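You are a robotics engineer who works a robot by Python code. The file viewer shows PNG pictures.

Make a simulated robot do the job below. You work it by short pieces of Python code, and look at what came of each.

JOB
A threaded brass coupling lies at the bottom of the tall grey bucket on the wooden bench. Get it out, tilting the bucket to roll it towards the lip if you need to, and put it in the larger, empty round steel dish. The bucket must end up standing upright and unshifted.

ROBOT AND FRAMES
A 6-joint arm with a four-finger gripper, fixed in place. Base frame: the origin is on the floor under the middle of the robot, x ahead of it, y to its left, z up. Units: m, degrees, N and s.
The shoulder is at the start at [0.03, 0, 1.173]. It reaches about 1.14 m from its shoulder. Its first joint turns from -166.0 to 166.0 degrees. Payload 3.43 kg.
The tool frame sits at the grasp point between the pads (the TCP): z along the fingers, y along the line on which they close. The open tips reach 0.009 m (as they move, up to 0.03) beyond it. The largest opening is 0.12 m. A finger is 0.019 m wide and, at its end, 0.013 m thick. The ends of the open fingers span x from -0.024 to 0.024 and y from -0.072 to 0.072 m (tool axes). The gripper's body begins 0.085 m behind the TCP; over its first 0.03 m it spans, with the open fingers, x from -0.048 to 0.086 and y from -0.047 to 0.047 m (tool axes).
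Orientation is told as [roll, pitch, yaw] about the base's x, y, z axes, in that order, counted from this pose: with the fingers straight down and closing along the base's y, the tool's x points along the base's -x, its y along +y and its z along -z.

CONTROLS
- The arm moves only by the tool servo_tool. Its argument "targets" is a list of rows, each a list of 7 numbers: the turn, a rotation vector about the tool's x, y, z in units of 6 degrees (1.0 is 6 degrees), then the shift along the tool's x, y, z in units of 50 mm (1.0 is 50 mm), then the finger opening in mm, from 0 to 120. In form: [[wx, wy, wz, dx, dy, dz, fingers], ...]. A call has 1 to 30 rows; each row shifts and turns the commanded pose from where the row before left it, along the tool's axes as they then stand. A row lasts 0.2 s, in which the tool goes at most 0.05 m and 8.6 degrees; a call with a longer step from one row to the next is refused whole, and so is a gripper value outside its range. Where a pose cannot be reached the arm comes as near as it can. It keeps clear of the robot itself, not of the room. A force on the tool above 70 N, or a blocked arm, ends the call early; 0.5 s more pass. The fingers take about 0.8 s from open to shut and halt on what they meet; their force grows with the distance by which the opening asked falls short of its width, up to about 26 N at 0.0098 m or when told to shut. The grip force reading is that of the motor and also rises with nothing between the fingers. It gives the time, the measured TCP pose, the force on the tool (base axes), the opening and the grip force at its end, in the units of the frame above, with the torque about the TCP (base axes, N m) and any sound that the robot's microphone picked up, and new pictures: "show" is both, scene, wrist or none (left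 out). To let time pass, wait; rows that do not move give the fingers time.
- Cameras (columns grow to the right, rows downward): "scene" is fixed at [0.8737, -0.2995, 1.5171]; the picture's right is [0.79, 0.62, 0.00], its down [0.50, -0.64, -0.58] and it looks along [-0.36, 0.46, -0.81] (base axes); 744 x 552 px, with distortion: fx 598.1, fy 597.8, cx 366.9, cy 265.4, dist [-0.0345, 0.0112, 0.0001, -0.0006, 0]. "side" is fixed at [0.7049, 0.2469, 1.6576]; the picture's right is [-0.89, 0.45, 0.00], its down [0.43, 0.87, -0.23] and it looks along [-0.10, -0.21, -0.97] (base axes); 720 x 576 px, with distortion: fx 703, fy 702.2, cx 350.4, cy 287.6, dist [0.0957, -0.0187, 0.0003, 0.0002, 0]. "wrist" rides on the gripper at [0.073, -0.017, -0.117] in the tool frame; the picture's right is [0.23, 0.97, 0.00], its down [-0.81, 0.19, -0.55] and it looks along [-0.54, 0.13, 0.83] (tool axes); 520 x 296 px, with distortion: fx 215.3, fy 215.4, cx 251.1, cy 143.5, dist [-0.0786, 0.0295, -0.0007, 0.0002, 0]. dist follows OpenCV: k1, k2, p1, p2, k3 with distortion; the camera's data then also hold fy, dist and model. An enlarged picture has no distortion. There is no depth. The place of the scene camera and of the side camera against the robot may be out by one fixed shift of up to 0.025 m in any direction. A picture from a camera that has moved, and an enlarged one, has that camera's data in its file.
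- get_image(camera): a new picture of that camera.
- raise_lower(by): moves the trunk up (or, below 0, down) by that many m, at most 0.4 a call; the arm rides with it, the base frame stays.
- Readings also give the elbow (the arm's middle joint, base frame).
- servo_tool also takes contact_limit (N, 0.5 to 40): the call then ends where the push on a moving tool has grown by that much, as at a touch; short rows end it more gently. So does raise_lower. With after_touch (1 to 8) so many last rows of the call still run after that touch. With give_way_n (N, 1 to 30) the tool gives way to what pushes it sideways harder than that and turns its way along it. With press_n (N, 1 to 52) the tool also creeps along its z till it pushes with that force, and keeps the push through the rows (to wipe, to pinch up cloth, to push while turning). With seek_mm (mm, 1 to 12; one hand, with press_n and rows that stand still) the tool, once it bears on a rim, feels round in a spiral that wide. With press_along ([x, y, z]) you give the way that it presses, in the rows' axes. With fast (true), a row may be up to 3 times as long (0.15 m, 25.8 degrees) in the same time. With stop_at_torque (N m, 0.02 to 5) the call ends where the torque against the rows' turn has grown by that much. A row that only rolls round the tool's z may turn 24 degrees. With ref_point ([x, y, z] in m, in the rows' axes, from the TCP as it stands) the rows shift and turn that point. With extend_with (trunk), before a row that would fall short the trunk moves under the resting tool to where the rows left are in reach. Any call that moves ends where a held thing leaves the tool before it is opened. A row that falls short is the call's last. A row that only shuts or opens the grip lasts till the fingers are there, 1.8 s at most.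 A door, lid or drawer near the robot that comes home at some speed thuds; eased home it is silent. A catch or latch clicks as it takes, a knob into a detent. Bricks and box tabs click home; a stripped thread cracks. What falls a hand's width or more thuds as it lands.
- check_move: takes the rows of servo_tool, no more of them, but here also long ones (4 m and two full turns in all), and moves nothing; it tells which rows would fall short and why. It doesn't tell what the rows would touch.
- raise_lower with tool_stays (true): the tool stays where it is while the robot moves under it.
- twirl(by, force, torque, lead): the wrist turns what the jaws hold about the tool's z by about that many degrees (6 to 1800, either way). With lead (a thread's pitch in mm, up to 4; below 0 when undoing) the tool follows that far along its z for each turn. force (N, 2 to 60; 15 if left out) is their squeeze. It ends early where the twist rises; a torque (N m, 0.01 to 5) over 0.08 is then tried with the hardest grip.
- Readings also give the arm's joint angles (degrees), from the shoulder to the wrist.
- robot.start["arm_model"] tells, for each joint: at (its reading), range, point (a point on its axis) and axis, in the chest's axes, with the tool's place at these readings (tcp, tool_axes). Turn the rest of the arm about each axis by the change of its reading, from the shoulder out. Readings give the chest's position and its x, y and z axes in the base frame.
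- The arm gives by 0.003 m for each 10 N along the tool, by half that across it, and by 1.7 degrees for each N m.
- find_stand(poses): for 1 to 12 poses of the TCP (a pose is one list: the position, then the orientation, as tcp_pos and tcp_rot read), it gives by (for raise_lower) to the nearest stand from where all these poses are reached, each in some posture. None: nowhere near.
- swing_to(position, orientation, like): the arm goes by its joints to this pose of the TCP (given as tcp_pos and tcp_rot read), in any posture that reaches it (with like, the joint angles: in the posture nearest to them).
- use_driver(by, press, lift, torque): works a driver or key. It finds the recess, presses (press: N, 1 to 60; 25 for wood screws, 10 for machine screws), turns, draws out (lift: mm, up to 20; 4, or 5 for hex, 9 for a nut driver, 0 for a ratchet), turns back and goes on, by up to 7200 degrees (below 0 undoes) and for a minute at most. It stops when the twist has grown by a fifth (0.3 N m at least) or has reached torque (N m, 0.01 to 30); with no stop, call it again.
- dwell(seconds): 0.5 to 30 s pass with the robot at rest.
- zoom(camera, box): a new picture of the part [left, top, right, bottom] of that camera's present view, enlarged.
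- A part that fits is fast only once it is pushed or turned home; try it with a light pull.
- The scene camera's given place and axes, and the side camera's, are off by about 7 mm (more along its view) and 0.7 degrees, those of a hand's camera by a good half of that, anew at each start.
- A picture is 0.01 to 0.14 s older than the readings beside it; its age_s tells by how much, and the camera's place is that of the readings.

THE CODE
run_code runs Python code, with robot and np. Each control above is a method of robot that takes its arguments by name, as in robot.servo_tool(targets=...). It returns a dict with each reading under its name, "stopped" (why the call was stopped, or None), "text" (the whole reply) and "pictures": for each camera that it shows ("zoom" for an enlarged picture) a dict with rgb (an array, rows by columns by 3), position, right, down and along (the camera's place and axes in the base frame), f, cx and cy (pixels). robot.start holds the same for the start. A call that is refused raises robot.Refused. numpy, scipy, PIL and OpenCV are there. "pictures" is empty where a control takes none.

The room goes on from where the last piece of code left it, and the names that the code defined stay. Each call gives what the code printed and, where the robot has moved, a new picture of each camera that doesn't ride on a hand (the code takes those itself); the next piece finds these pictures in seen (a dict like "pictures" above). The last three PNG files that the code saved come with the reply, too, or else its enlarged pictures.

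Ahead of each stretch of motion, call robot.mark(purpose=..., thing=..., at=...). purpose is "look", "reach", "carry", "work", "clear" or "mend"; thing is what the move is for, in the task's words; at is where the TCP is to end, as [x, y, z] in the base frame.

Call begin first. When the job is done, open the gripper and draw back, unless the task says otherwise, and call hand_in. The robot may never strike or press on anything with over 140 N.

Request:
begin()

```text
The code runs in /workdir/runs/start0.
time_s: 0.0
tcp_pos: [0.5049, -0.0493, 1.0322]
tcp_rot: [0.0, 0.1, 0.0]
contact_force: [0.6, -0.2, -0.2]
moment: [0.02, 0.02, 0.0]
gripper_width: 0.1196
finger_force: 0.0
joint angles: [6.1, 17.6, 0.0, 139.7, 0.0, 89.9, -6.1]
elbow: [0.1565, -0.0123, 1.5728]
trunk travel left (down, up): [-0.16, 0.38]
chest position: [0.0018, 0.0002, 1.173]
chest axes: [[1.0, -0.0002, -0.0024], [0.0002, 1.0, -0.0004], [0.0024, 0.0004, 1.0]]
at 0 s; pictures: scene, side
```

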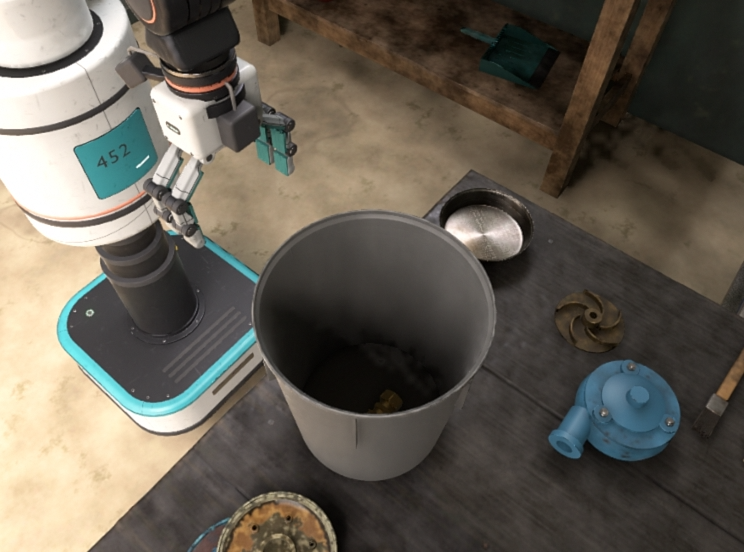

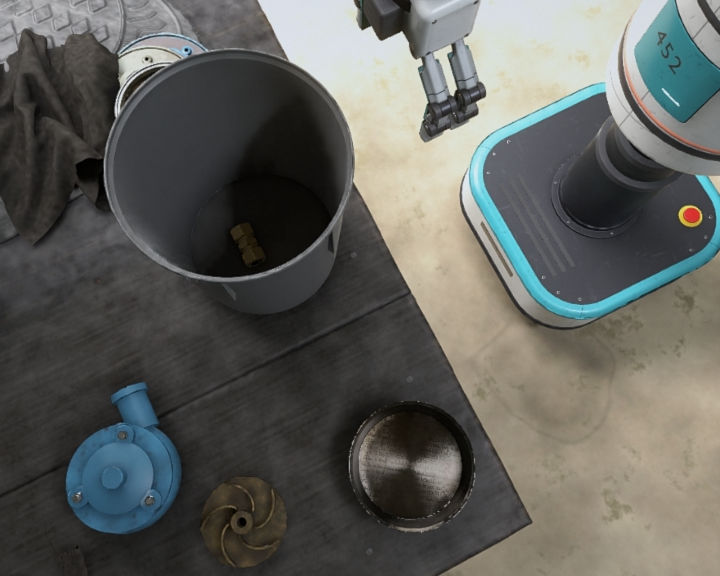

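```python
import json
from PIL import Image
print({k:(v if k!='pictures' else None) for k,v in robot.start.items()})
for c,p in robot.start['pictures'].items():
    print(c,{k:v for k,v in p.items() if k!='rgb'})
w=robot.get_image(camera='wrist')
print({k:v for k,v in w['pictures']['wrist'].items() if k!='rgb'})
Image.fromarray(w['pictures']['wrist']['rgb']).resize((1040,592)).save('w.png')
z1=robot.zoom(camera='side',box=[80,20,400,330]); Image.fromarray(z1['pictures']['zoom']['rgb']).save('z1.png')
z2=robot.zoom(camera='scene',box=[220,180,560,500]); Image.fromarray(z2['pictures']['zoom']['rgb']).save('z2.png')
print({k:v for k,v in z1['pictures']['zoom'].items() if k!='rgb'}, z1['pictures']['zoom']['rgb'].shape)
```

```text
{'stopped': None, 'text': 'time_s: 0.0\ntcp_pos: [0.5049, -0.0493, 1.0322]\ntcp_rot: [0.0, 0.1, 0.0]\ncontact_force: [0.6, -0.2, -0.2]\nmoment: [0.02, 0.02, 0.0]\ngripper_width: 0.1196\nfinger_force: 0.0\njoint angles: [6.1, 17.6, 0.0, 139.7, 0.0, 89.9, -6.1]\nelbow: [0.1565, -0.0123, 1.5728]\ntrunk travel left (down, up): [-0.16, 0.38]\nchest position: [0.0018, 0.0002, 1.173]\nchest axes: [[1.0, -0.0002, -0.0024], [0.0002, 1.0, -0.0004], [0.0024, 0.0004, 1.0]]', 'time_s': 0.0, 'tcp_pos': [0.5049, -0.0493, 1.0322], 'tcp_rot': [0.0, 0.1, 0.0], 'contact_force': [0.6, -0.2, -0.2], 'moment': [0.02, 0.02, 0.0], 'gripper_width': 0.1196, 'finger_force': 0.0, 'joint angles': [6.1, 17.6, 0.0, 139.7, 0.0, 89.9, -6.1], 'elbow': [0.1565, -0.0123, 1.5728], 'trunk travel left (down, up)': [-0.16, 0.38], 'chest position': [0.0018, 0.0002, 1.173], 'chest axes': [[1.0, -0.0002, -0.0024], [0.0002, 1.0, -0.0004], [0.0024, 0.0004, 1.0]], 'pictures': None, 'arm_model': {'at': [6.08, 17.6, 0.0, 139.71, 0.01, 89.92, -6.07], 'range': [[-164.0, 164.0], [-52.0, 84.0], [0.0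, 0.0], [28.0, 167.0], [-164.0, 164.0], [-115.0, 115.0], [-172.0, 172.0]], 'point': [[0.0276, -0.0004, -0.1742], [0.0272, -0.0004, 0.0008], [0.0644, -0.0045, 0.1198], [0.1513, -0.0139, 0.3976], [0.399, -0.0401, 0.1053], [0.4984, -0.0507, 0.1055], [0.4986, -0.0507, 0.0405]], 'axis': [[0.0024, 0.0004, -1.0], [0.0, 0.0, 0.0], [0.0, 0.0, 0.0], [0.0, 0.0, 0.0], [0.9944, -0.1059, 0.0023], [0.1059, 0.9944, 0.0007], [0.0038, 0.0003, -1.0]], 'slides': [False, False, False, False, False, False, False], 'tcp': [0.4993, -0.0506, -0.1375], 'tool_axes': [[-1.0, 0.0002, -0.0038], [0.0002, 1.0, 0.0003], [0.0038, 0.0003, -1.0]]}}
scene {'position': array([ 0.8737, -0.2995,  1.5171]), 'right': array([0.7853, 0.6191, 0.    ]), 'down': array([ 0.5026, -0.6376, -0.5839]), 'along': array([-0.3615,  0.4586, -0.8118]), 'f': 598.1, 'cx': 366.9, 'cy': 265.4, 'fy': 597.8, 'dist': array([-0.0345,  0.0112,  0.0001, -0.0006,  0.    ]), 'model': 'radial', 'age_s': 0.065}
wrist {'position': array([ 0.4307, -0.0669,  1.1504]), 'right': array([-0.229 ,  0.9734,  0.0011]), 'down': array([0.8121, 0.1904, 0.5516]), 'along': array([ 0.5367,  0.1272, -0.8342]), 'f': 215.3, 'cx': 251.1, 'cy': 143.5, 'fy': 215.4, 'dist': array([-0.0786,  0.0295, -0.0007,  0.0002,  0.    ]), 'model': 'radial', 'age_s': 0.084}
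side {'position': array([0.7049, 0.2469, 1.6576]), 'right': array([-0.8947,  0.4467,  0.    ]), 'down': array([ 0.4347,  0.8706, -0.2306]), 'along': array([-0.103 , -0.2063, -0.973 ]), 'f': 703.0, 'cx': 350.4, 'cy': 287.6, 'fy': 702.2, 'dist': array([ 0.0957, -0.0187,  0.0003,  0.0002,  0.    ]), 'model': 'radial', 'age_s': 0.064}
{'position': array([ 0.4307, -0.0669,  1.1504]), 'right': array([-0.229 ,  0.9734,  0.0011]), 'down': array([0.8121, 0.1904, 0.5516]), 'along': array([ 0.5367,  0.1272, -0.8342]), 'f': 215.3, 'cx': 251.1, 'cy': 143.5, 'fy': 215.4, 'dist': array([-0.0786,  0.0295, -0.0007,  0.0002,  0.    ]), 'model': 'radial', 'age_s': 0.084}
{'position': array([0.7049, 0.2469, 1.6576]), 'right': array([-0.8947,  0.4467,  0.    ]), 'down': array([ 0.4347,  0.8706, -0.2306]), 'along': array([-0.103 , -0.2063, -0.973 ]), 'f': 1325.7, 'cx': 564.7, 'cy': 498.4, 'age_s': 0.064} (579, 720, 3)
at 0 s; pictures: w.png, z1.png, z2.png
```

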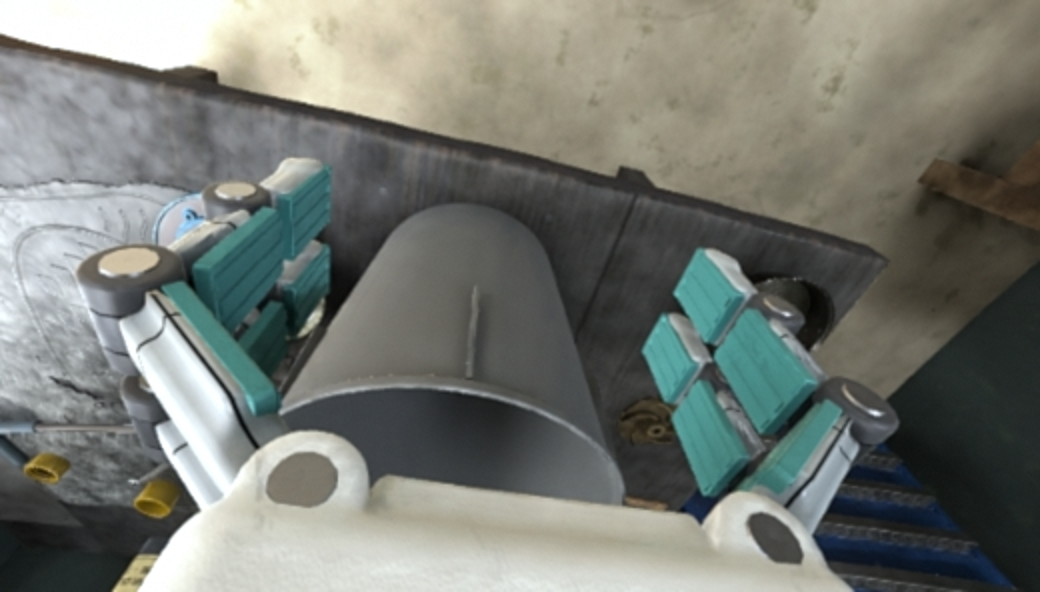

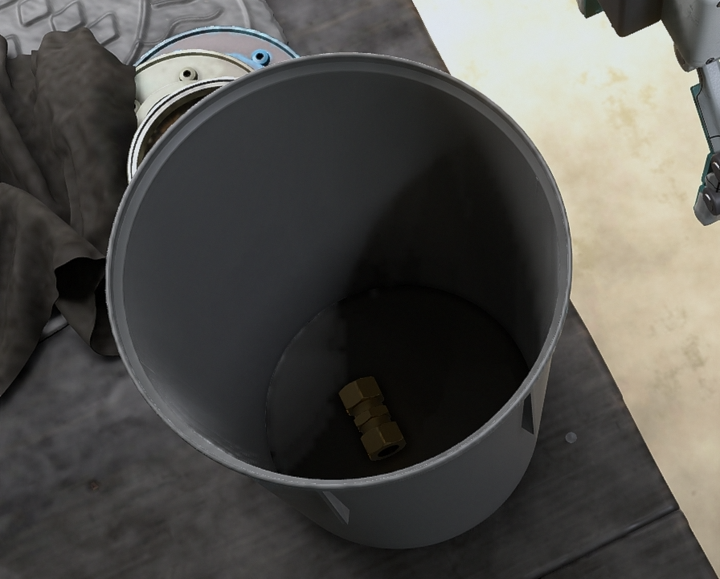

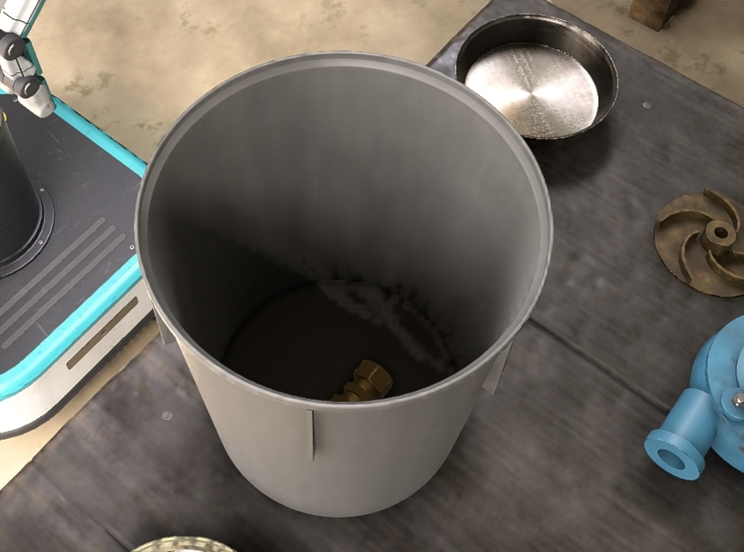

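```python
import cv2
from scipy.optimize import least_squares
from scipy.spatial.transform import Rotation as Rot
def ray(p,u,v):
    fy=p.get('fy',p['f'])
    K=np.array([[p['f'],0,p['cx']],[0,fy,p['cy']],[0,0,1]])
    d=np.array(p.get('dist',np.zeros(5)),float)
    xy=cv2.undistortPoints(np.array([[[u,v]]],float),K,d)[0,0]
    r=xy[0]*np.array(p['right'])+xy[1]*np.array(p['down'])+np.array(p['along'])
    return np.array(p['position']),r/np.linalg.norm(r)
def proj(p,X):
    X=np.atleast_2d(X)-np.array(p['position'])
    c=np.stack([X@p['right'],X@p['down'],X@p['along']],1)
    fy=p.get('fy',p['f'])
    K=np.array([[p['f'],0,p['cx']],[0,fy,p['cy']],[0,0,1]])
    d=np.array(p.get('dist',np.zeros(5)),float)
    return cv2.projectPoints(c,np.zeros(3),np.zeros(3),K,d)[0][:,0]
def onz(p,u,v,z):
    o,r=ray(p,u,v); return o+r*(z-o[2])/r[2]
def tri(*obs):
    A=np.zeros((3,3));b=np.zeros(3);R=[]
    for p,u,v in obs:
        o,r=ray(p,u,v);M=np.eye(3)-np.outer(r,r);A+=M;b+=M@o;R.append((o,M))
    X=np.linalg.solve(A,b)
    return X,[float(np.linalg.norm(M@(X-o))) for o,M in R]
S0=robot.start['pictures']['scene'];D0=robot.start['pictures']['side'];W0=w['pictures']['wrist']
Z1=z1['pictures']['zoom'];Z2=z2['pictures']['zoom']
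rim1=[(106,275),(340,53),(572,262),(335,489),(200,99),(480,92),(520,393),(170,424),(128,185),(553,180)]
rim2=[(135,228),(340,50),(553,230),(345,406),(200,99),(480,98),(490,353),(200,351)]
def fitc(p,pts,z):
    P=np.array([onz(p,u,v,z)[:2] for u,v in pts])
    r=least_squares(lambda a:np.linalg.norm(P-a[:2],axis=1)-a[2],[*P.mean(0),0.1])
    return r.x.round(4),np.abs(r.fun).max().round(4)
for z in [0.9,0.95,0.98,1.0,1.02,1.05]:
    print(z,fitc(Z1,rim1,z),fitc(Z2,rim2,z))
print('corner',tri((S0,472,170),(D0,531,522),(W0,889/2,262/2)))
print('corner',tri((S0,472,170),(D0,531,522)))
print('impeller',tri((S0,593,315),(D0,241,522)))
print('screw',tri((Z2,167,415),(Z1,571,437)))
print('screw',tri((Z2,647,105),(D0,369,551)))
for n,(c,b) in enumerate([('side',[200,200,300,290]),('scene',[345,365,425,430]),('side',[320,380,540,560])]):
    z=robot.zoom(camera=c,box=b)['pictures']['zoom']; globals()['ZZ%d'%n]=z
    im=z['rgb'].astype(float)
    if n<2: im=255*(im/255)**0.55
    Image.fromarray(im.astype(np.uint8)).save('zz%d.png'%n)
```

```text
0.9 (array([ 0.6819, -0.1099,  0.1425]), np.float64(0.0018)) (array([0.6381, 0.0127, 0.1469]), np.float64(0.002))
0.95 (array([ 0.6835, -0.0863,  0.1331]), np.float64(0.0017)) (array([ 0.6572, -0.0126,  0.135 ]), np.float64(0.0018))
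0.98 (array([ 0.6844, -0.0722,  0.1274]), np.float64(0.0016)) (array([ 0.6687, -0.0277,  0.1279]), np.float64(0.0017))
1.0 (array([ 0.685 , -0.0628,  0.1237]), np.float64(0.0016)) (array([ 0.6763, -0.0378,  0.1231]), np.float64(0.0017))
1.02 (array([ 0.6856, -0.0534,  0.1199]), np.float64(0.0015)) (array([ 0.684 , -0.048 ,  0.1183]), np.float64(0.0016))
1.05 (array([ 0.6865, -0.0392,  0.1143]), np.float64(0.0014)) (array([ 0.6954, -0.0631,  0.1112]), np.float64(0.0015))
corner (array([0.55062666, 0.4104163 , 0.75413112]), [0.0012766736873536081, 0.0065520600951422155, 0.0062393734408498856])
corner (array([0.54670848, 0.41433775, 0.75056213]), [0.0031199139822525148, 0.0031199139822524033])
impeller (array([0.85543445, 0.25708262, 0.76967489]), [2.51215678785423e-06, 2.5121567881211653e-06])
screw (array([ 0.51549675, -0.07527039,  0.45837557]), [0.03433275552292621, 0.03433275552292629])
screw (array([0.73609909, 0.35674068, 0.75086243]), [0.00162145320288757, 0.0016214532028874626])
at 0 s; pictures: zz0.png, zz1.png, zz2.png
```

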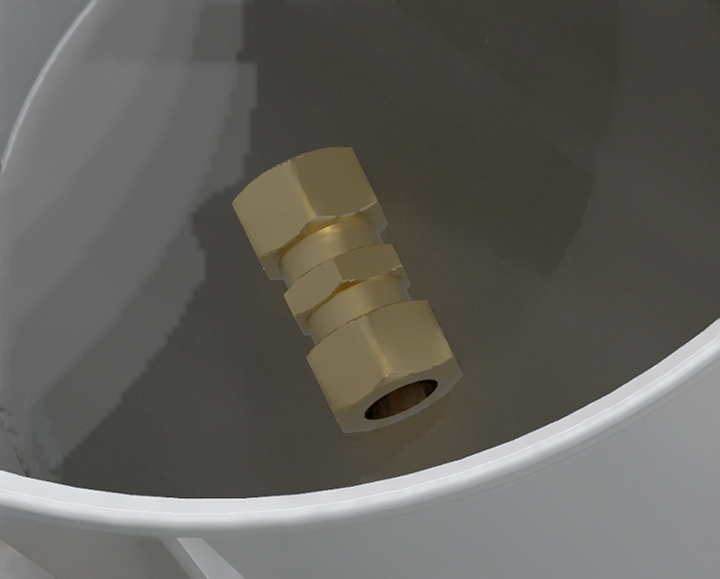

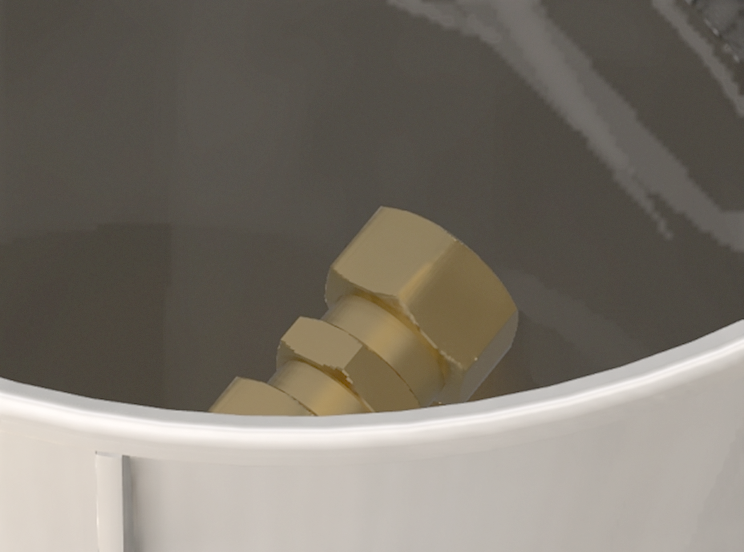

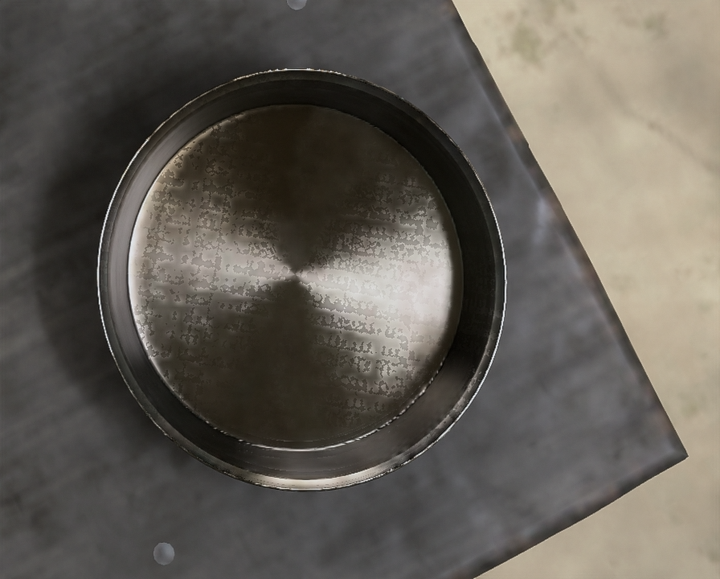

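```python
def zs(cam,box,name,gam=1.0):
    z=robot.zoom(camera=cam,box=box)['pictures']['zoom']
    im=255*(z['rgb'].astype(float)/255)**gam
    Image.fromarray(im.astype(np.uint8)).save(name+'.png'); return z
G1=zs('scene',[60,0,400,260],'g1',0.7)
G2=zs('side',[320,0,520,160],'g2',0.8)
G3=zs('scene',[170,430,350,552],'g3',0.8)
```

```text
at 0 s; pictures: g1.png, g2.png, g3.png
```

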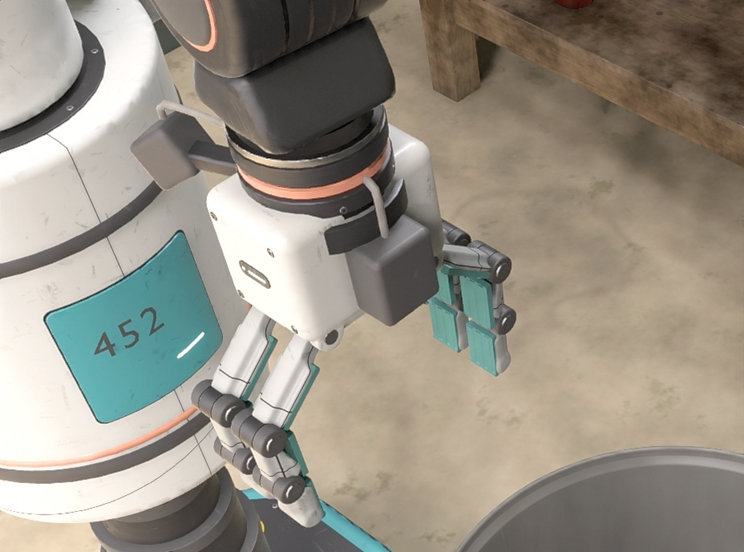

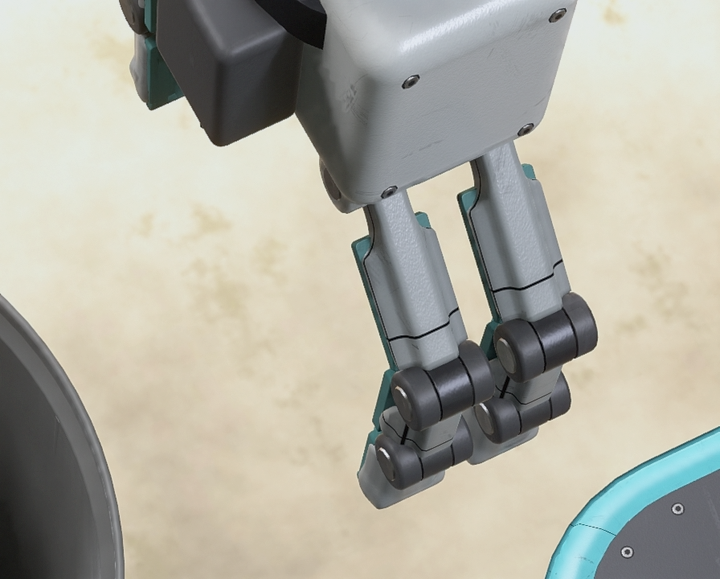

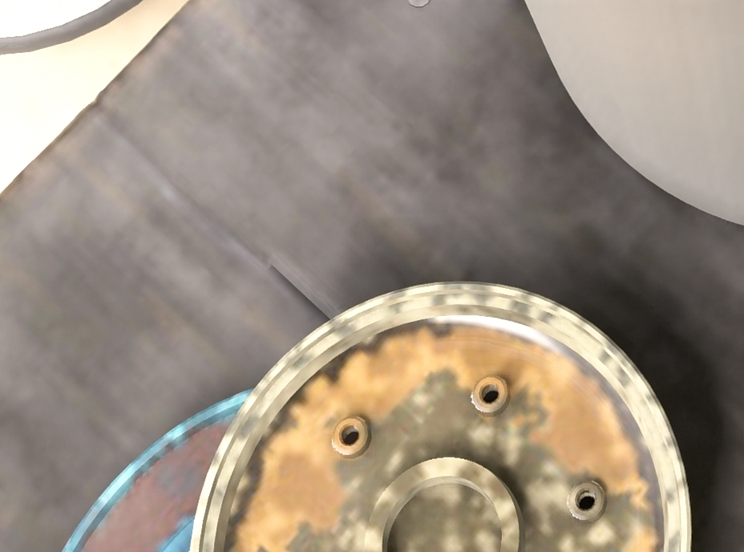

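```python
WA=zs('wrist',[120,80,340,260],'wa',0.8)
WB=zs('wrist',[0,60,200,296],'wb',0.8)
WC=zs('wrist',[280,70,460,260],'wc',0.8)
for n in ['wa','wb','wc']:
    im=Image.open(n+'.png'); print(im.size); im.resize((im.width*2,im.height*2),Image.LANCZOS).save(n+'.png')
```

```text
(520, 295)
(520, 295)
(520, 295)
at 0 s; pictures: wa.png, wb.png, wc.png
```

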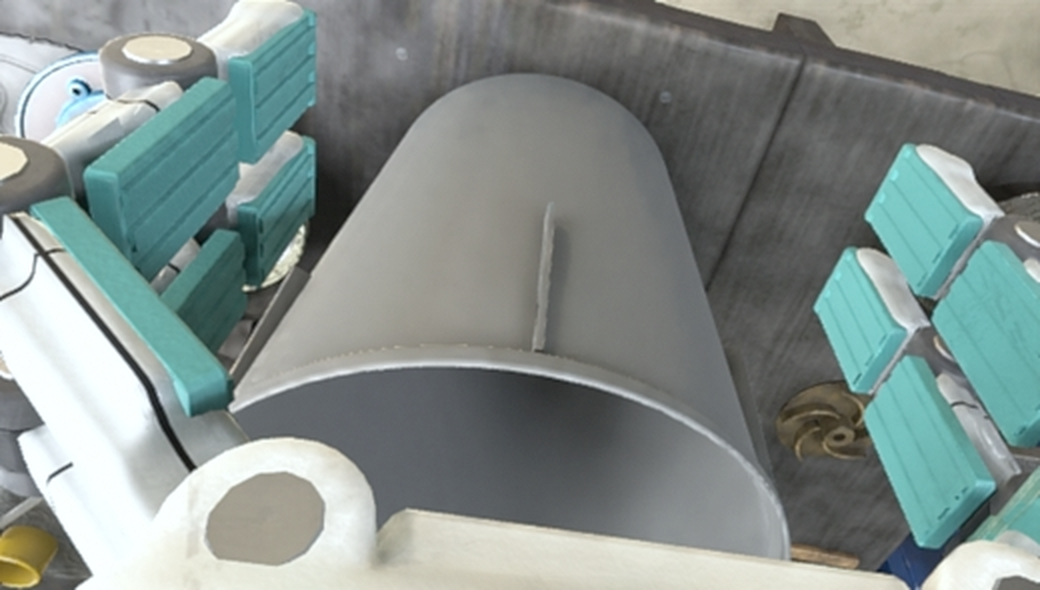

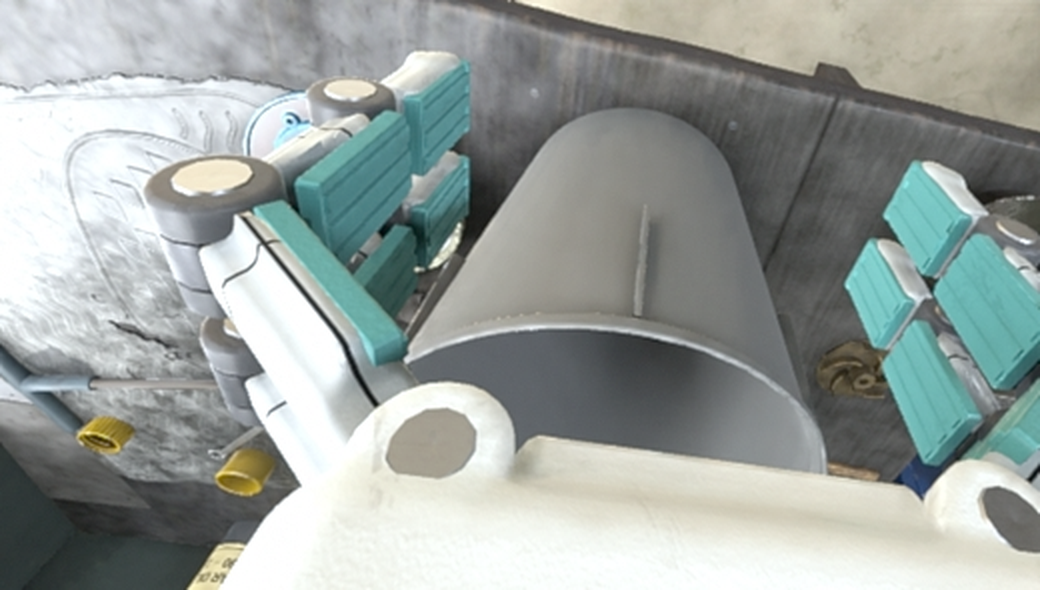

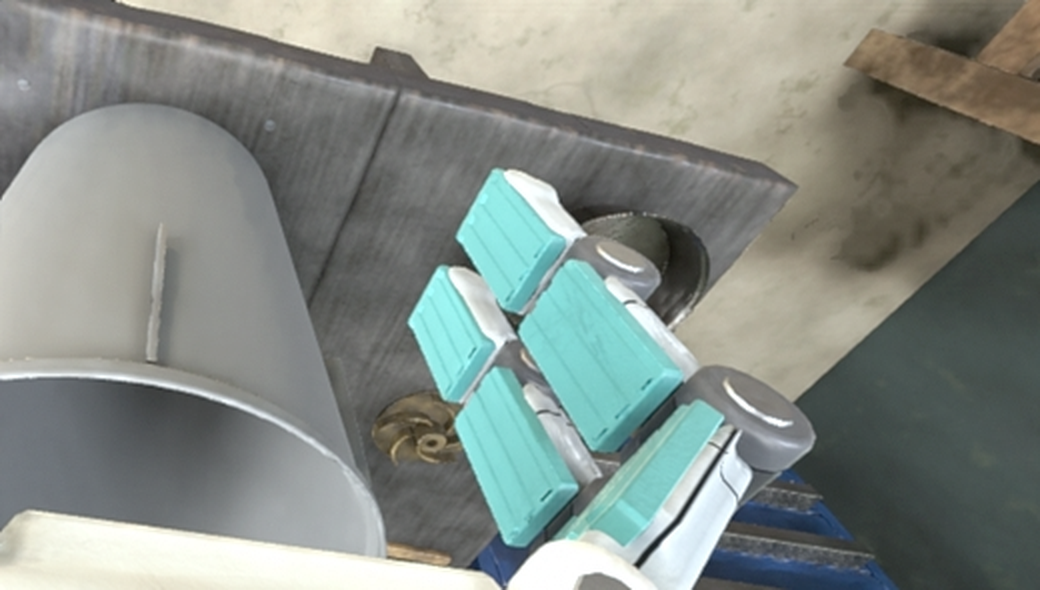

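```python
R0=np.diag([-1.,1,-1])
def toolR(rpy): return Rot.from_euler('xyz',rpy,degrees=True).as_matrix()@R0
T0=np.array(robot.start['tcp_pos']);RT0=toolR(robot.start['tcp_rot'])
for x in (-.024,-.005,.005,.024):
  for y in (.06,-.06):
    X=T0+RT0@np.array([x,y,.009]); print(x,y,'G1',proj(G1,X).round(0),'G2',proj(G2,X).round(0),'WA',(proj(WA,X)*2+.5).round(0))
F1=zs('scene',[245,115,315,185],'f1',0.8)
F2=zs('side',[345,0,385,35],'f2',0.8)
F3=zs('side',[310,200,450,400],'f3',0.7)
```

```text
-0.024 0.06 G1 [[515. 408.]] G2 [[304. 527.]] WA [[805. 305.]]
-0.024 -0.06 G1 [[350. 550.]] G2 [[104. 169.]] WA [[309. 213.]]
-0.005 0.06 G1 [[488. 392.]] G2 [[366. 498.]] WA [[837. 245.]]
-0.005 -0.06 G1 [[323. 531.]] G2 [[165. 142.]] WA [[309. 141.]]
0.005 0.06 G1 [[475. 383.]] G2 [[399. 483.]] WA [[856. 210.]]
0.005 -0.06 G1 [[309. 521.]] G2 [[197. 128.]] WA [[309.  98.]]
0.024 0.06 G1 [[449. 368.]] G2 [[461. 454.]] WA [[895. 137.]]
0.024 -0.06 G1 [[283. 502.]] G2 [[257. 100.]] WA [[310.   7.]]
at 0 s; pictures: f1.png, f2.png, f3.png
```

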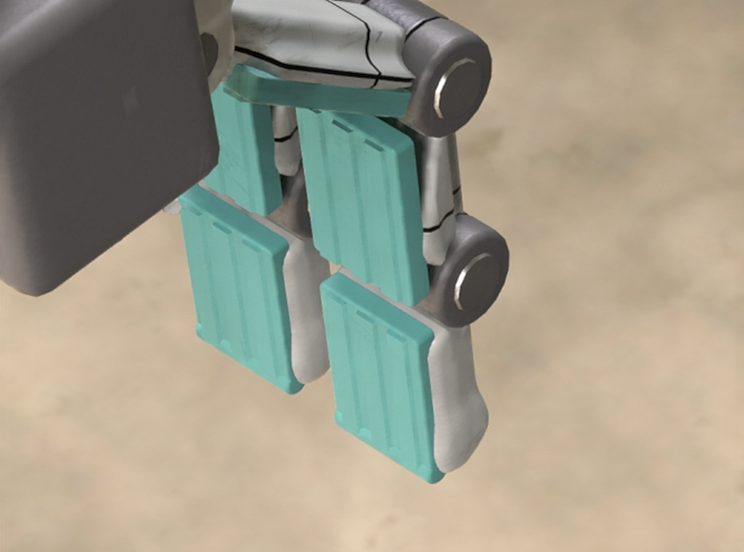

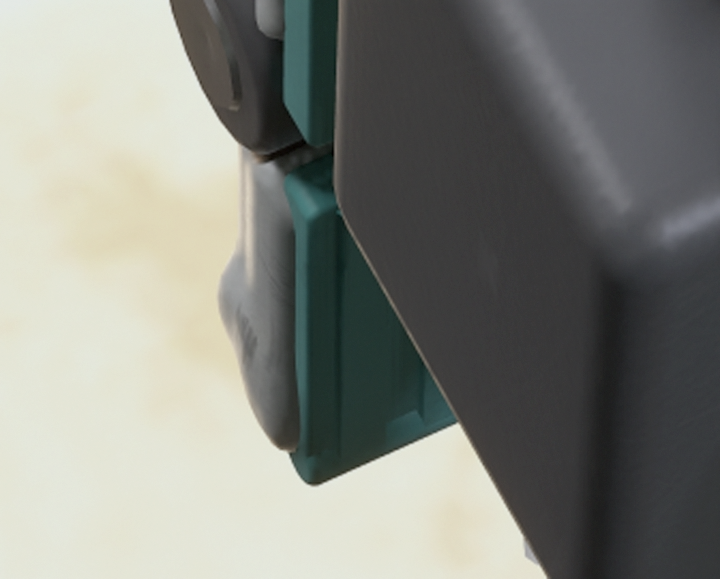

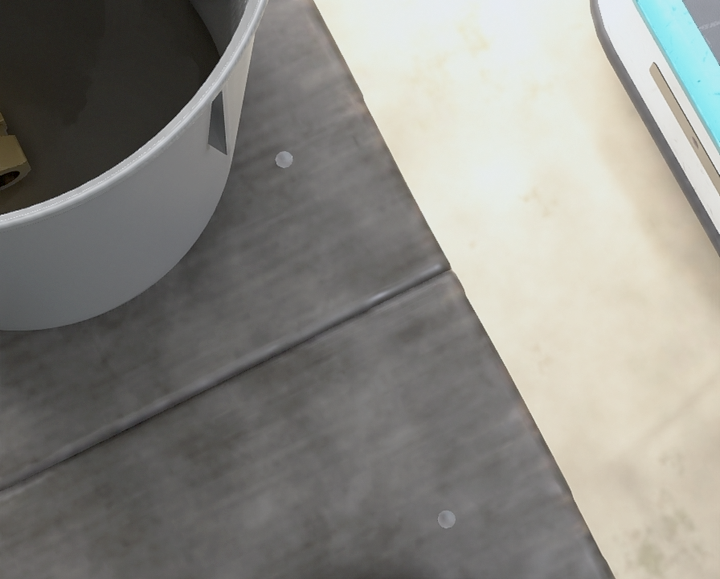

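```python
def adj(p,dt,dr):
    q=dict(p);Rm=Rot.from_rotvec(dr).as_matrix()
    q['position']=np.array(p['position'])+dt
    for k in('right','down','along'): q[k]=Rm@np.array(p[k])
    return q
h=lambda u,v:((u-.5)/2,(v-.5)/2)
def tp(x,y,z=.009): return T0+RT0@np.array([x,y,z])
known=[('s',F1,(433,485),tp(-.024,.06)),('s',F1,(335,422),tp(-.005,.06)),('s',F1,(292,395),tp(.005,.06)),('s',F1,(196,334),tp(.024,.06)),
 ('d',F2,(312,487),tp(-.024,-.06)),
 ('w',WA,h(905,143),tp(.024,.06)),('w',WA,h(864,214),tp(.005,.06)),('w',WA,h(846,248),tp(-.005,.06)),('w',WA,h(813,307),tp(-.024,.06)),
 ('w',WA,h(316,11),tp(.024,-.06)),('w',WA,h(316,101),tp(.005,-.06)),('w',WA,h(316,140),tp(-.005,-.06)),('w',WA,h(315,212),tp(-.024,-.06))]
pts={'corner':[('s',S0,(472,169.5)),('d',ZZ2,(688,456)),('w',WC,h(797,187))],
 'imp':[('s',Z2,(721,233)),('d',D0,(241,522)),('w',WA,h(842,437))],
 'sc1':[('s',Z2,(647,105)),('d',ZZ2,(164,553))],
 'sc2':[('s',Z2,(167,415)),('w',WA,h(402,53))],
 'sc3':[('d',F3,(284,159)),('w',WA,h(665,97))],
 'seam':[('d',F3,(451,269)),('w',WA,h(804,57))],
 'ribtip':[('d',F3,(226,155)),('w',WA,h(552,203))]}
flat=['corner','sc1','sc2','sc3','seam']
rimw=[h(*a) for a in [(240,408),(300,381),(400,360),(500,360),(600,379),(700,425),(760,481),(783,530)]]
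rim1=[(109,275),(340,56),(569,262),(335,485),(202,101),(478,94),(517,391),(172,421),(131,186),(550,181)]
rim2=[(138,228),(340,53),(550,230),(345,402),(202,101),(478,100),(488,350),(202,348)]
foot=[('d',Z1,(390,548)),('d',Z1,(480,524)),('d',Z1,(330,531)),('d',Z1,(520,482)),('s',Z2,(340,517)),('s',Z2,(260,492)),('s',Z2,(420,489)),('w',WA,h(530,72)),('w',WA,h(450,91)),('w',WA,h(620,106))]
names=list(pts)
def cams(a):
    return {'s':(a[0:3]+a[3:6],a[6:9]),'d':(a[0:3]+a[9:12],a[12:15]),'w':(a[15:18],a[18:21])}
def angres(q,uv,X):
    o,r=ray(q,*uv);d=X-o;d/=np.linalg.norm(d);return np.cross(r,d)
sg={'s':.0012,'d':.0012,'w':.004}
def res(a):
    C=cams(a);out=[a[0:3]/.014,a[3:6]/.005,a[6:9]/.008,a[9:12]/.005,a[12:15]/.008,a[15:18]/.003,a[18:21]/.005]
    for c,p,uv,X in known: out.append(angres(adj(p,*C[c]),uv,X)/(sg[c]*2))
    zb,bx,by,zr,rr,rf=a[21:27]
    for i,n in enumerate(names):
        X=a[27+3*i:30+3*i]
        for c,p,uv in pts[n]: out.append(angres(adj(p,*C[c]),uv,X)/sg[c])
        if n in flat: out.append([(X[2]-zb)/.0015])
    for c,p,L in(('d',Z1,rim1),('s',Z2,rim2),('w',WA,rimw)):
        q=adj(p,*C[c]); out.append([(np.linalg.norm(onz(q,*uv,zr)[:2]-[bx,by])-rr)/.0015 for uv in L])
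    out.append([(np.linalg.norm(onz(adj(p,*C[c]),*uv,zb)[:2]-[bx,by])-rf)/.002 for c,p,uv in foot])
    return np.concatenate(out)
a0=np.concatenate([np.zeros(21),[.75,.685,-.05,1.025,.117,.095]]+[tri(*[(p,*uv) for c,p,uv in pts[n]])[0] for n in names])
r=least_squares(res,a0,loss='soft_l1');A=r.x;CAM=cams(A)
np.set_printoptions(precision=4,suppress=True,linewidth=150)
print(CAM);print('zb,bx,by,zr,rr,rf',A[21:27],'sd',np.sqrt(np.diag(np.linalg.inv(r.jac.T@r.jac)))[21:27]);print(dict(zip(names,A[27:].reshape(-1,3))));print(res(A).round(1))
s_=lambda p:adj(p,*CAM['s']); d_=lambda p:adj(p,*CAM['d'])
zb=A[21]
print('coupling vtx',tri((d_(ZZ0),387,377),(s_(ZZ1),457,239)),tri((d_(ZZ0),364,318),(s_(ZZ1),399,294)),tri((d_(ZZ0),428,300),(s_(ZZ1),331,269)),tri((d_(ZZ0),454,358),(s_(ZZ1),382,207)))
for z in (zb+.003,zb+.02,zb+.03,zb+.04,zb+.05):
    print(z,fitc(d_(ZZ2),[(98,280),(300,69),(507,275),(305,490),(160,130),(450,425)],z),fitc(s_(Z2),[(455,68),(530,14),(619,85),(548,140),(590,35),(600,122)],z))
print('dish centre',tri((d_(ZZ2),297,275),(s_(Z2),532,94)))
```

```text
{'s': (array([ 0.0186, -0.0035, -0.0126]), array([0.0056, 0.0001, 0.0105])), 'd': (array([ 0.0139, -0.0014, -0.0171]), array([ 0.0028, -0.0008, -0.0015])), 'w': (array([ 0.0003, -0.0012, -0.0005]), array([-0.0013,  0.0014, -0.0024]))}
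zb,bx,by,zr,rr,rf [ 0.7397  0.6993 -0.0502  1.007   0.1172  0.098 ] sd [0.0045 0.002  0.0011 0.0012 0.0012 0.0013]
{'corner': array([0.5585, 0.4153, 0.7398]), 'imp': array([0.8688, 0.2579, 0.7594]), 'sc1': array([0.749 , 0.3579, 0.74  ]), 'sc2': array([ 0.6082, -0.1495,  0.7398]), 'sc3': array([0.6   , 0.0197, 0.7398]), 'seam': array([0.5551, 0.0993, 0.7392]), 'ribtip': array([0.6331, 0.0273, 0.8271])}
[ 1.1 -0.2 -1.   0.7 -0.2  0.3  0.7  0.   1.3 -0.3  0.2 -0.6  0.3 -0.1 -0.2  0.1 -0.4 -0.2 -0.3  0.3 -0.5  0.2 -0.  -0.2  0.1 -0.3 -0.3  0.1  0.3
  0.1  0.   0.1 -0.  -0.3 -0.2  0.2 -0.5  0.5  0.2 -0.2  0.3  0.1 -0.2  0.1 -0.1 -0.1  0.  -0.1  0.2  0.2 -0.   0.   0.1 -0.  -0.  -0.5  0.1  0.
 -0.6  0.2 -0.1  0.3  0.4  0.2 -0.4 -0.1 -0.2 -0.  -0.1  0.1  0.3 -0.  -0.   0.1  0.1  0.  -0.9  0.1 -0.9 -0.2 -0.1  0.   0.2  0.   0.   0.2  0.1
 -0.1 -0.  -0.2  0.1 -0.1  0.   0.3  0.1 -0.1 -0.4 -0.1 -0.2  0.1 -0.2  0.4 -0.   0.4 -0.7 -0.1 -0.4 -1.6 -0.7  0.4 37.   4.1 24.4  0.3 -0.1  0.2
  0.6  0.7  0.1 -1.5 -0.2  0.2 -0.4  0.1  0.4  0.8  0.  -0.1 -0.8 -0.5 -1.4 -0.4 -0.2  0.2  0.5  0.6  0.1 -0.2  0.1 -0.1  0.3 -0.1  0.1 -0.2  0.4
 -0.2  0.2  0.  -0.4]
coupling vtx (array([ 0.7198, -0.0252,  0.7717]), [0.00031691248211724205, 0.00031691248211723505]) (array([ 0.7186, -0.0382,  0.7722]), [0.00047325730411564774, 0.0004732573041155728]) (array([ 0.7056, -0.0386,  0.7637]), [0.00032077686124145786, 0.0003207768612413124]) (array([ 0.7058, -0.0253,  0.7639]), [0.0006314887331182202, 0.0006314887331184501])
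0.7427164477548768 (array([0.6567, 0.2923, 0.0772]), np.float64(0.0008)) (array([0.6471, 0.3223, 0.0791]), np.float64(0.0005))
0.7597164477548768 (array([0.6579, 0.2914, 0.0758]), np.float64(0.0007)) (array([0.6526, 0.3084, 0.0774]), np.float64(0.0005))
0.7697164477548768 (array([0.6586, 0.2908, 0.0749]), np.float64(0.0007)) (array([0.6558, 0.3002, 0.0763]), np.float64(0.0005))
0.7797164477548768 (array([0.6593, 0.2903, 0.074 ]), np.float64(0.0007)) (array([0.659 , 0.2919, 0.0753]), np.float64(0.0005))
0.7897164477548768 (array([0.66  , 0.2898, 0.0732]), np.float64(0.0007)) (array([0.6623, 0.2837, 0.0743]), np.float64(0.0005))
dish centre (array([0.6597, 0.2908, 0.7523]), [0.0005181094203759216, 0.0005181094203759762])
at 0 s; pictures: none, as the robot has not moved
```

```python
pts.pop('ribtip');names=list(pts)
r=least_squares(res,A[:-3],loss='soft_l1');A=r.x;CAM=cams(A);print(CAM,A[21:27]);zb=A[21]
tl=lambda X:RT0.T@(X-T0)
for n,a,b in [('box bot',(439,287),(218,146)),('box top',(430,230),(228,55))]:
    X,e=tri((s_(G1),*a),(d_(G2),*b));print(n,tl(X),e)
    zz=X[2]
    for uv in ([(390,327),(358,307)] if n=='box bot' else [(377,262),(346,250),(403,213)]): print('   ',tl(onz(s_(G1),*uv,zz)))
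print('cam proj',proj(s_(G1),T0+RT0@[.073,-.017,-.117]))
for uv in [(130,150),(165,190),(175,112),(157,107),(198,172)]:
    print(uv,[tl(onz(s_(G1),*uv,T0[2]+dz)) for dz in(.11,.125,.14,.155)])
V=[tri((d_(ZZ0),387,377),(s_(ZZ1),457,239)),tri((d_(ZZ0),364,318),(s_(ZZ1),399,294)),tri((d_(ZZ0),428,300),(s_(ZZ1),331,269)),tri((d_(ZZ0),454,358),(s_(ZZ1),382,207))]
print(V)
zt=V[0][0][2]
print('top ridge',onz(d_(ZZ0),387,377,zt),onz(d_(ZZ0),290,160,zt))
print('bore',onz(d_(ZZ0),401,400,zt-.016))
print('sides',[onz(d_(ZZ0),*uv,zt-.008) for uv in [(232,203),(352,148),(332,415),(454,358)]])
print(robot.find_stand(poses=[[.718,-.051,.777,0,7,-90],[.718,-.051,.777,-7,0,-90],[.718,-.051,1.08,0,0,-90],[.66,.29,.79,0,0,-90]]))
```

```text
{'s': (array([ 0.0187, -0.0032, -0.0124]), array([ 0.0058, -0.0004,  0.0115])), 'd': (array([ 0.0142, -0.0009, -0.0169]), array([ 0.0029, -0.0002, -0.0013])), 'w': (array([ 0.0003, -0.0012, -0.0005]), array([-0.0019,  0.0009, -0.0018]))} [ 0.7395  0.6993 -0.0499  1.0069  0.1172  0.098 ]
box bot [-0.0458  0.0156 -0.0957] [0.00038396217856078276, 0.000383962178560691]
    [-0.0469 -0.0158 -0.0957]
    [-0.027  -0.0159 -0.0957]
box top [-0.0455  0.0154 -0.1278] [0.0006994716529202012, 0.0006994716529203591]
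    [-0.0438 -0.0127 -0.1278]
    [-0.0284 -0.0156 -0.1278]
    [-0.0295  0.016  -0.1278]
cam proj [[194.553  175.9918]]
(130, 150) [array([ 0.1212, -0.0189, -0.1098]), array([ 0.1002, -0.0286, -0.1248]), array([ 0.0792, -0.0383, -0.1399]), array([ 0.0581, -0.048 , -0.1549])]
(165, 190) [array([ 0.0845, -0.0272, -0.1099]), array([ 0.065 , -0.0366, -0.1249]), array([ 0.0455, -0.0459, -0.1399]), array([ 0.026 , -0.0553, -0.155 ])]
(175, 112) [array([ 0.1289,  0.0134, -0.1098]), array([ 0.1076,  0.0024, -0.1248]), array([ 0.0862, -0.0087, -0.1398]), array([ 0.0649, -0.0197, -0.1549])]
(157, 107) [array([ 0.1389,  0.0105, -0.1098]), array([ 0.1172, -0.0005, -0.1248]), array([ 0.0954, -0.0114, -0.1398]), array([ 0.0737, -0.0223, -0.1549])]
(198, 172) [array([ 0.0834, -0.0093, -0.1099]), array([ 0.0639, -0.0194, -0.1249]), array([ 0.0445, -0.0295, -0.1399]), array([ 0.025 , -0.0396, -0.155 ])]
[(array([ 0.7197, -0.0247,  0.7711]), [0.00020511309964936223, 0.00020511309964959274]), (array([ 0.7185, -0.0377,  0.7716]), [0.00035732685172810513, 0.0003573268517280876]), (array([ 0.7055, -0.0381,  0.7631]), [0.0002014599846533764, 0.0002014599846537103]), (array([ 0.7056, -0.0248,  0.7633]), [0.0005173505791588177, 0.0005173505791587799])]
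top ridge [ 0.7199 -0.0246  0.7711] [ 0.7183 -0.0746  0.7711]
bore [ 0.7194 -0.0239  0.7551]
sides [array([ 0.7326, -0.0745,  0.7631]), array([ 0.7059, -0.0742,  0.7631]), array([ 0.7331, -0.0248,  0.7631]), array([ 0.7061, -0.0247,  0.7631])]
{'stopped': None, 'text': 'by: 0.0', 'by': 0.0, 'pictures': {}}
at 0 s; pictures: scene, side
```

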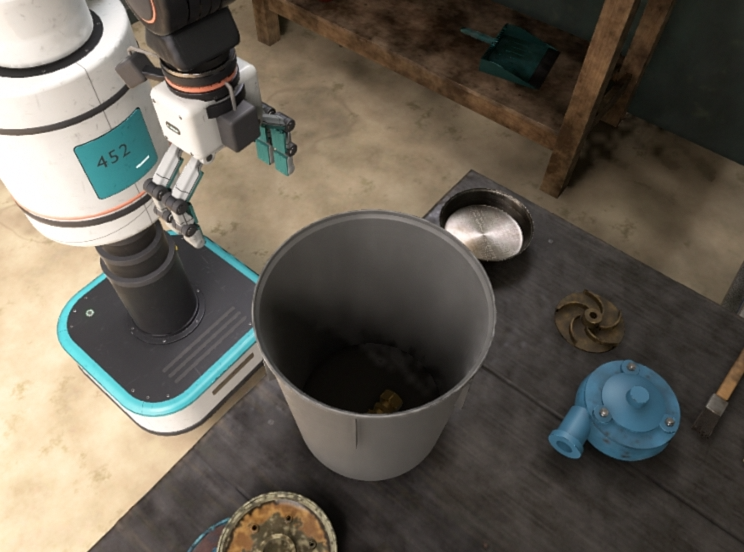

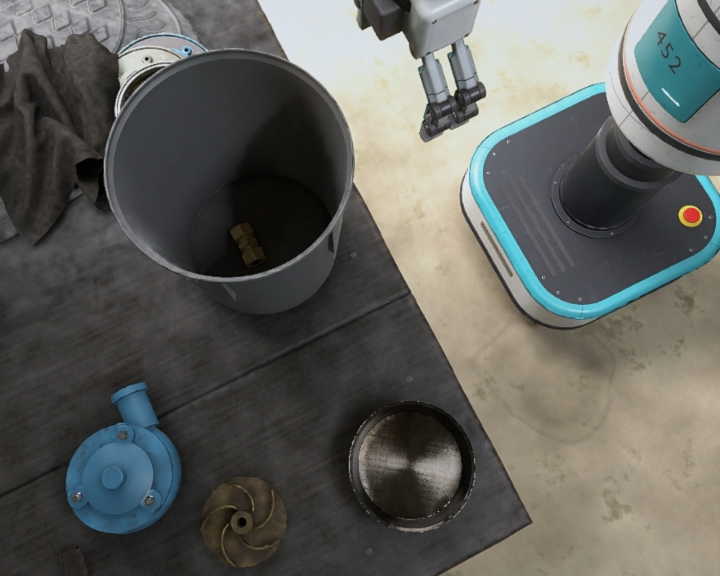

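```python
from scipy.spatial.transform import Slerp
from scipy.interpolate import BSpline
def ori(ax,ay,yaw): return Rot.from_euler('x',ax,degrees=True).as_matrix()@Rot.from_euler('y',ay,degrees=True).as_matrix()@Rot.from_euler('z',yaw,degrees=True).as_matrix()@R0
def rows_from(P0,Rs,Ps,Rl,G):
    rows=[];p=np.array(P0);Rc=Rs
    for q,Rn,g in zip(Ps,Rl,G):
        wv=np.degrees(Rot.from_matrix(Rc.T@Rn).as_rotvec())/6; d=Rc.T@(q-p)/.05
        rows.append([float(x) for x in (*wv,*d,g)]);p=q;Rc=Rn
    return rows
def ease(n,k=3):
    v=np.minimum(np.minimum(np.arange(1,n+1),np.arange(n,0,-1))/k,1.);return np.cumsum(v)/v.sum()
def curve(ctrl,s):
    ctrl=np.array(ctrl,float);k=min(2,len(ctrl)-1)
    t=np.r_[[0]*k,np.linspace(0,1,len(ctrl)-k+1),[1]*k];u=np.linspace(0,1,600);C=BSpline(t,ctrl,k)(u)
    L=np.r_[0,np.cumsum(np.linalg.norm(np.diff(C,axis=0),axis=1))]
    return np.stack([np.interp(s*L[-1],L,C[:,i]) for i in range(3)],1)
def slerp(Ra,Rb,s): return Slerp([0,1],Rot.from_matrix([Ra,Rb]))(np.clip(s,0,1)).as_matrix()
CP=np.array([.7194,-.0496,.7553])
RG=ori(4,4,-90)
PG=CP-RG[:,2]*0.023
print(PG)
n=19;s=ease(n)
Ps=curve([T0,[.53,-.05,1.08],[.62,-.05,1.08],[PG[0],PG[1],1.08],[PG[0],PG[1],.99],[PG[0],PG[1],.92]],s)
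Rl=slerp(RT0,RG,np.r_[ease(14),np.ones(n-14)])
G=np.interp(np.arange(n),[1,7],[120,55])
rows=rows_from(T0,RT0,Ps,Rl,G)
print(np.c_[Ps,G,np.linalg.norm(np.array(rows)[:,:3],axis=1)*6])
full=rows_from(T0,RT0,list(Ps)+[PG],list(Rl)+[RG],list(G)+[55])
print(robot.check_move(targets=full)['text'])
```

```text
[ 0.721  -0.0512  0.7782]
[[  0.5085  -0.0494   1.0387 120.       2.4998]
 [  0.5169  -0.0496   1.0509 120.       4.9996]
 [  0.5327  -0.0498   1.0664 109.1667   7.4994]
 [  0.5523  -0.0499   1.0766  98.3333   7.4994]
 [  0.5742  -0.05     1.08    87.5      7.4994]
 [  0.5964  -0.05     1.08    76.6667   7.4994]
 [  0.6186  -0.0501   1.08    65.8333   7.4994]
 [  0.6409  -0.0503   1.08    55.       7.4994]
 [  0.6631  -0.0505   1.08    55.       7.4994]
 [  0.6852  -0.0508   1.0789  55.       7.4994]
 [  0.7058  -0.051    1.0709  55.       7.4994]
 [  0.7184  -0.0512   1.0531  55.       7.4994]
 [  0.721   -0.0512   1.0311  55.       4.9996]
 [  0.721   -0.0512   1.0089  55.       2.4998]
 [  0.721   -0.0512   0.9867  55.       0.    ]
 [  0.721   -0.0512   0.9644  55.       0.    ]
 [  0.721   -0.0512   0.9422  55.       0.    ]
 [  0.721   -0.0512   0.9274  55.       0.    ]
 [  0.721   -0.0512   0.92    55.       0.    ]]
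every row is in reach
at 0 s; pictures: scene, side
```

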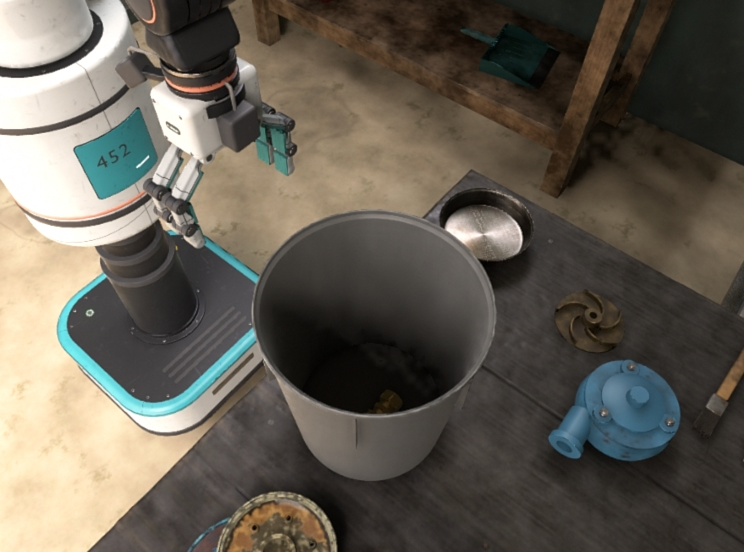

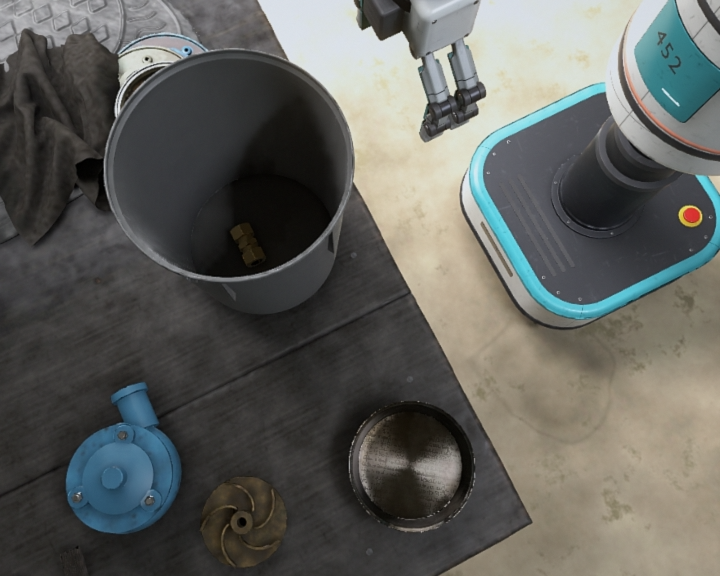

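```python
robot.mark(purpose='reach',thing='threaded brass coupling',at=[float(x) for x in Ps[-1]])
o=robot.servo_tool(targets=rows,show='wrist');print(o['text'])
W1=o['pictures']['wrist']
Image.fromarray((255*(W1['rgb']/255.)**.7).astype(np.uint8)).resize((1040,592),Image.LANCZOS).save('w1.png')
H1=zs('scene',[200,0,600,400],'h1',.7)
H2=zs('side',[40,0,440,320],'h2',.7)
```

```text
time_s: 4.9
tcp_pos: [0.7191, -0.0517, 0.9209]
tcp_rot: [-4.0, 3.8, -89.9]
contact_force: [0.4, 0.0, -0.3]
moment: [0.03, -0.03, 0.01]
gripper_width: 0.0546
finger_force: 0.1
joint angles: [5.6, 51.6, 0.0, 133.4, 3.4, 94.1, 84.3]
elbow: [0.3551, -0.0327, 1.4282]
joints allow a turn about the tool's z of: [80.0, -250.0]
trunk travel left (down, up): [-0.16, 0.38]
chest position: [0.0053, -0.0006, 1.1721]
chest axes: [[1.0, 0.0, -0.0038], [0.0, 1.0, -0.0003], [0.0038, 0.0003, 1.0]]
at 5 s; pictures: scene, side, w1.png, h1.png, h2.png
```

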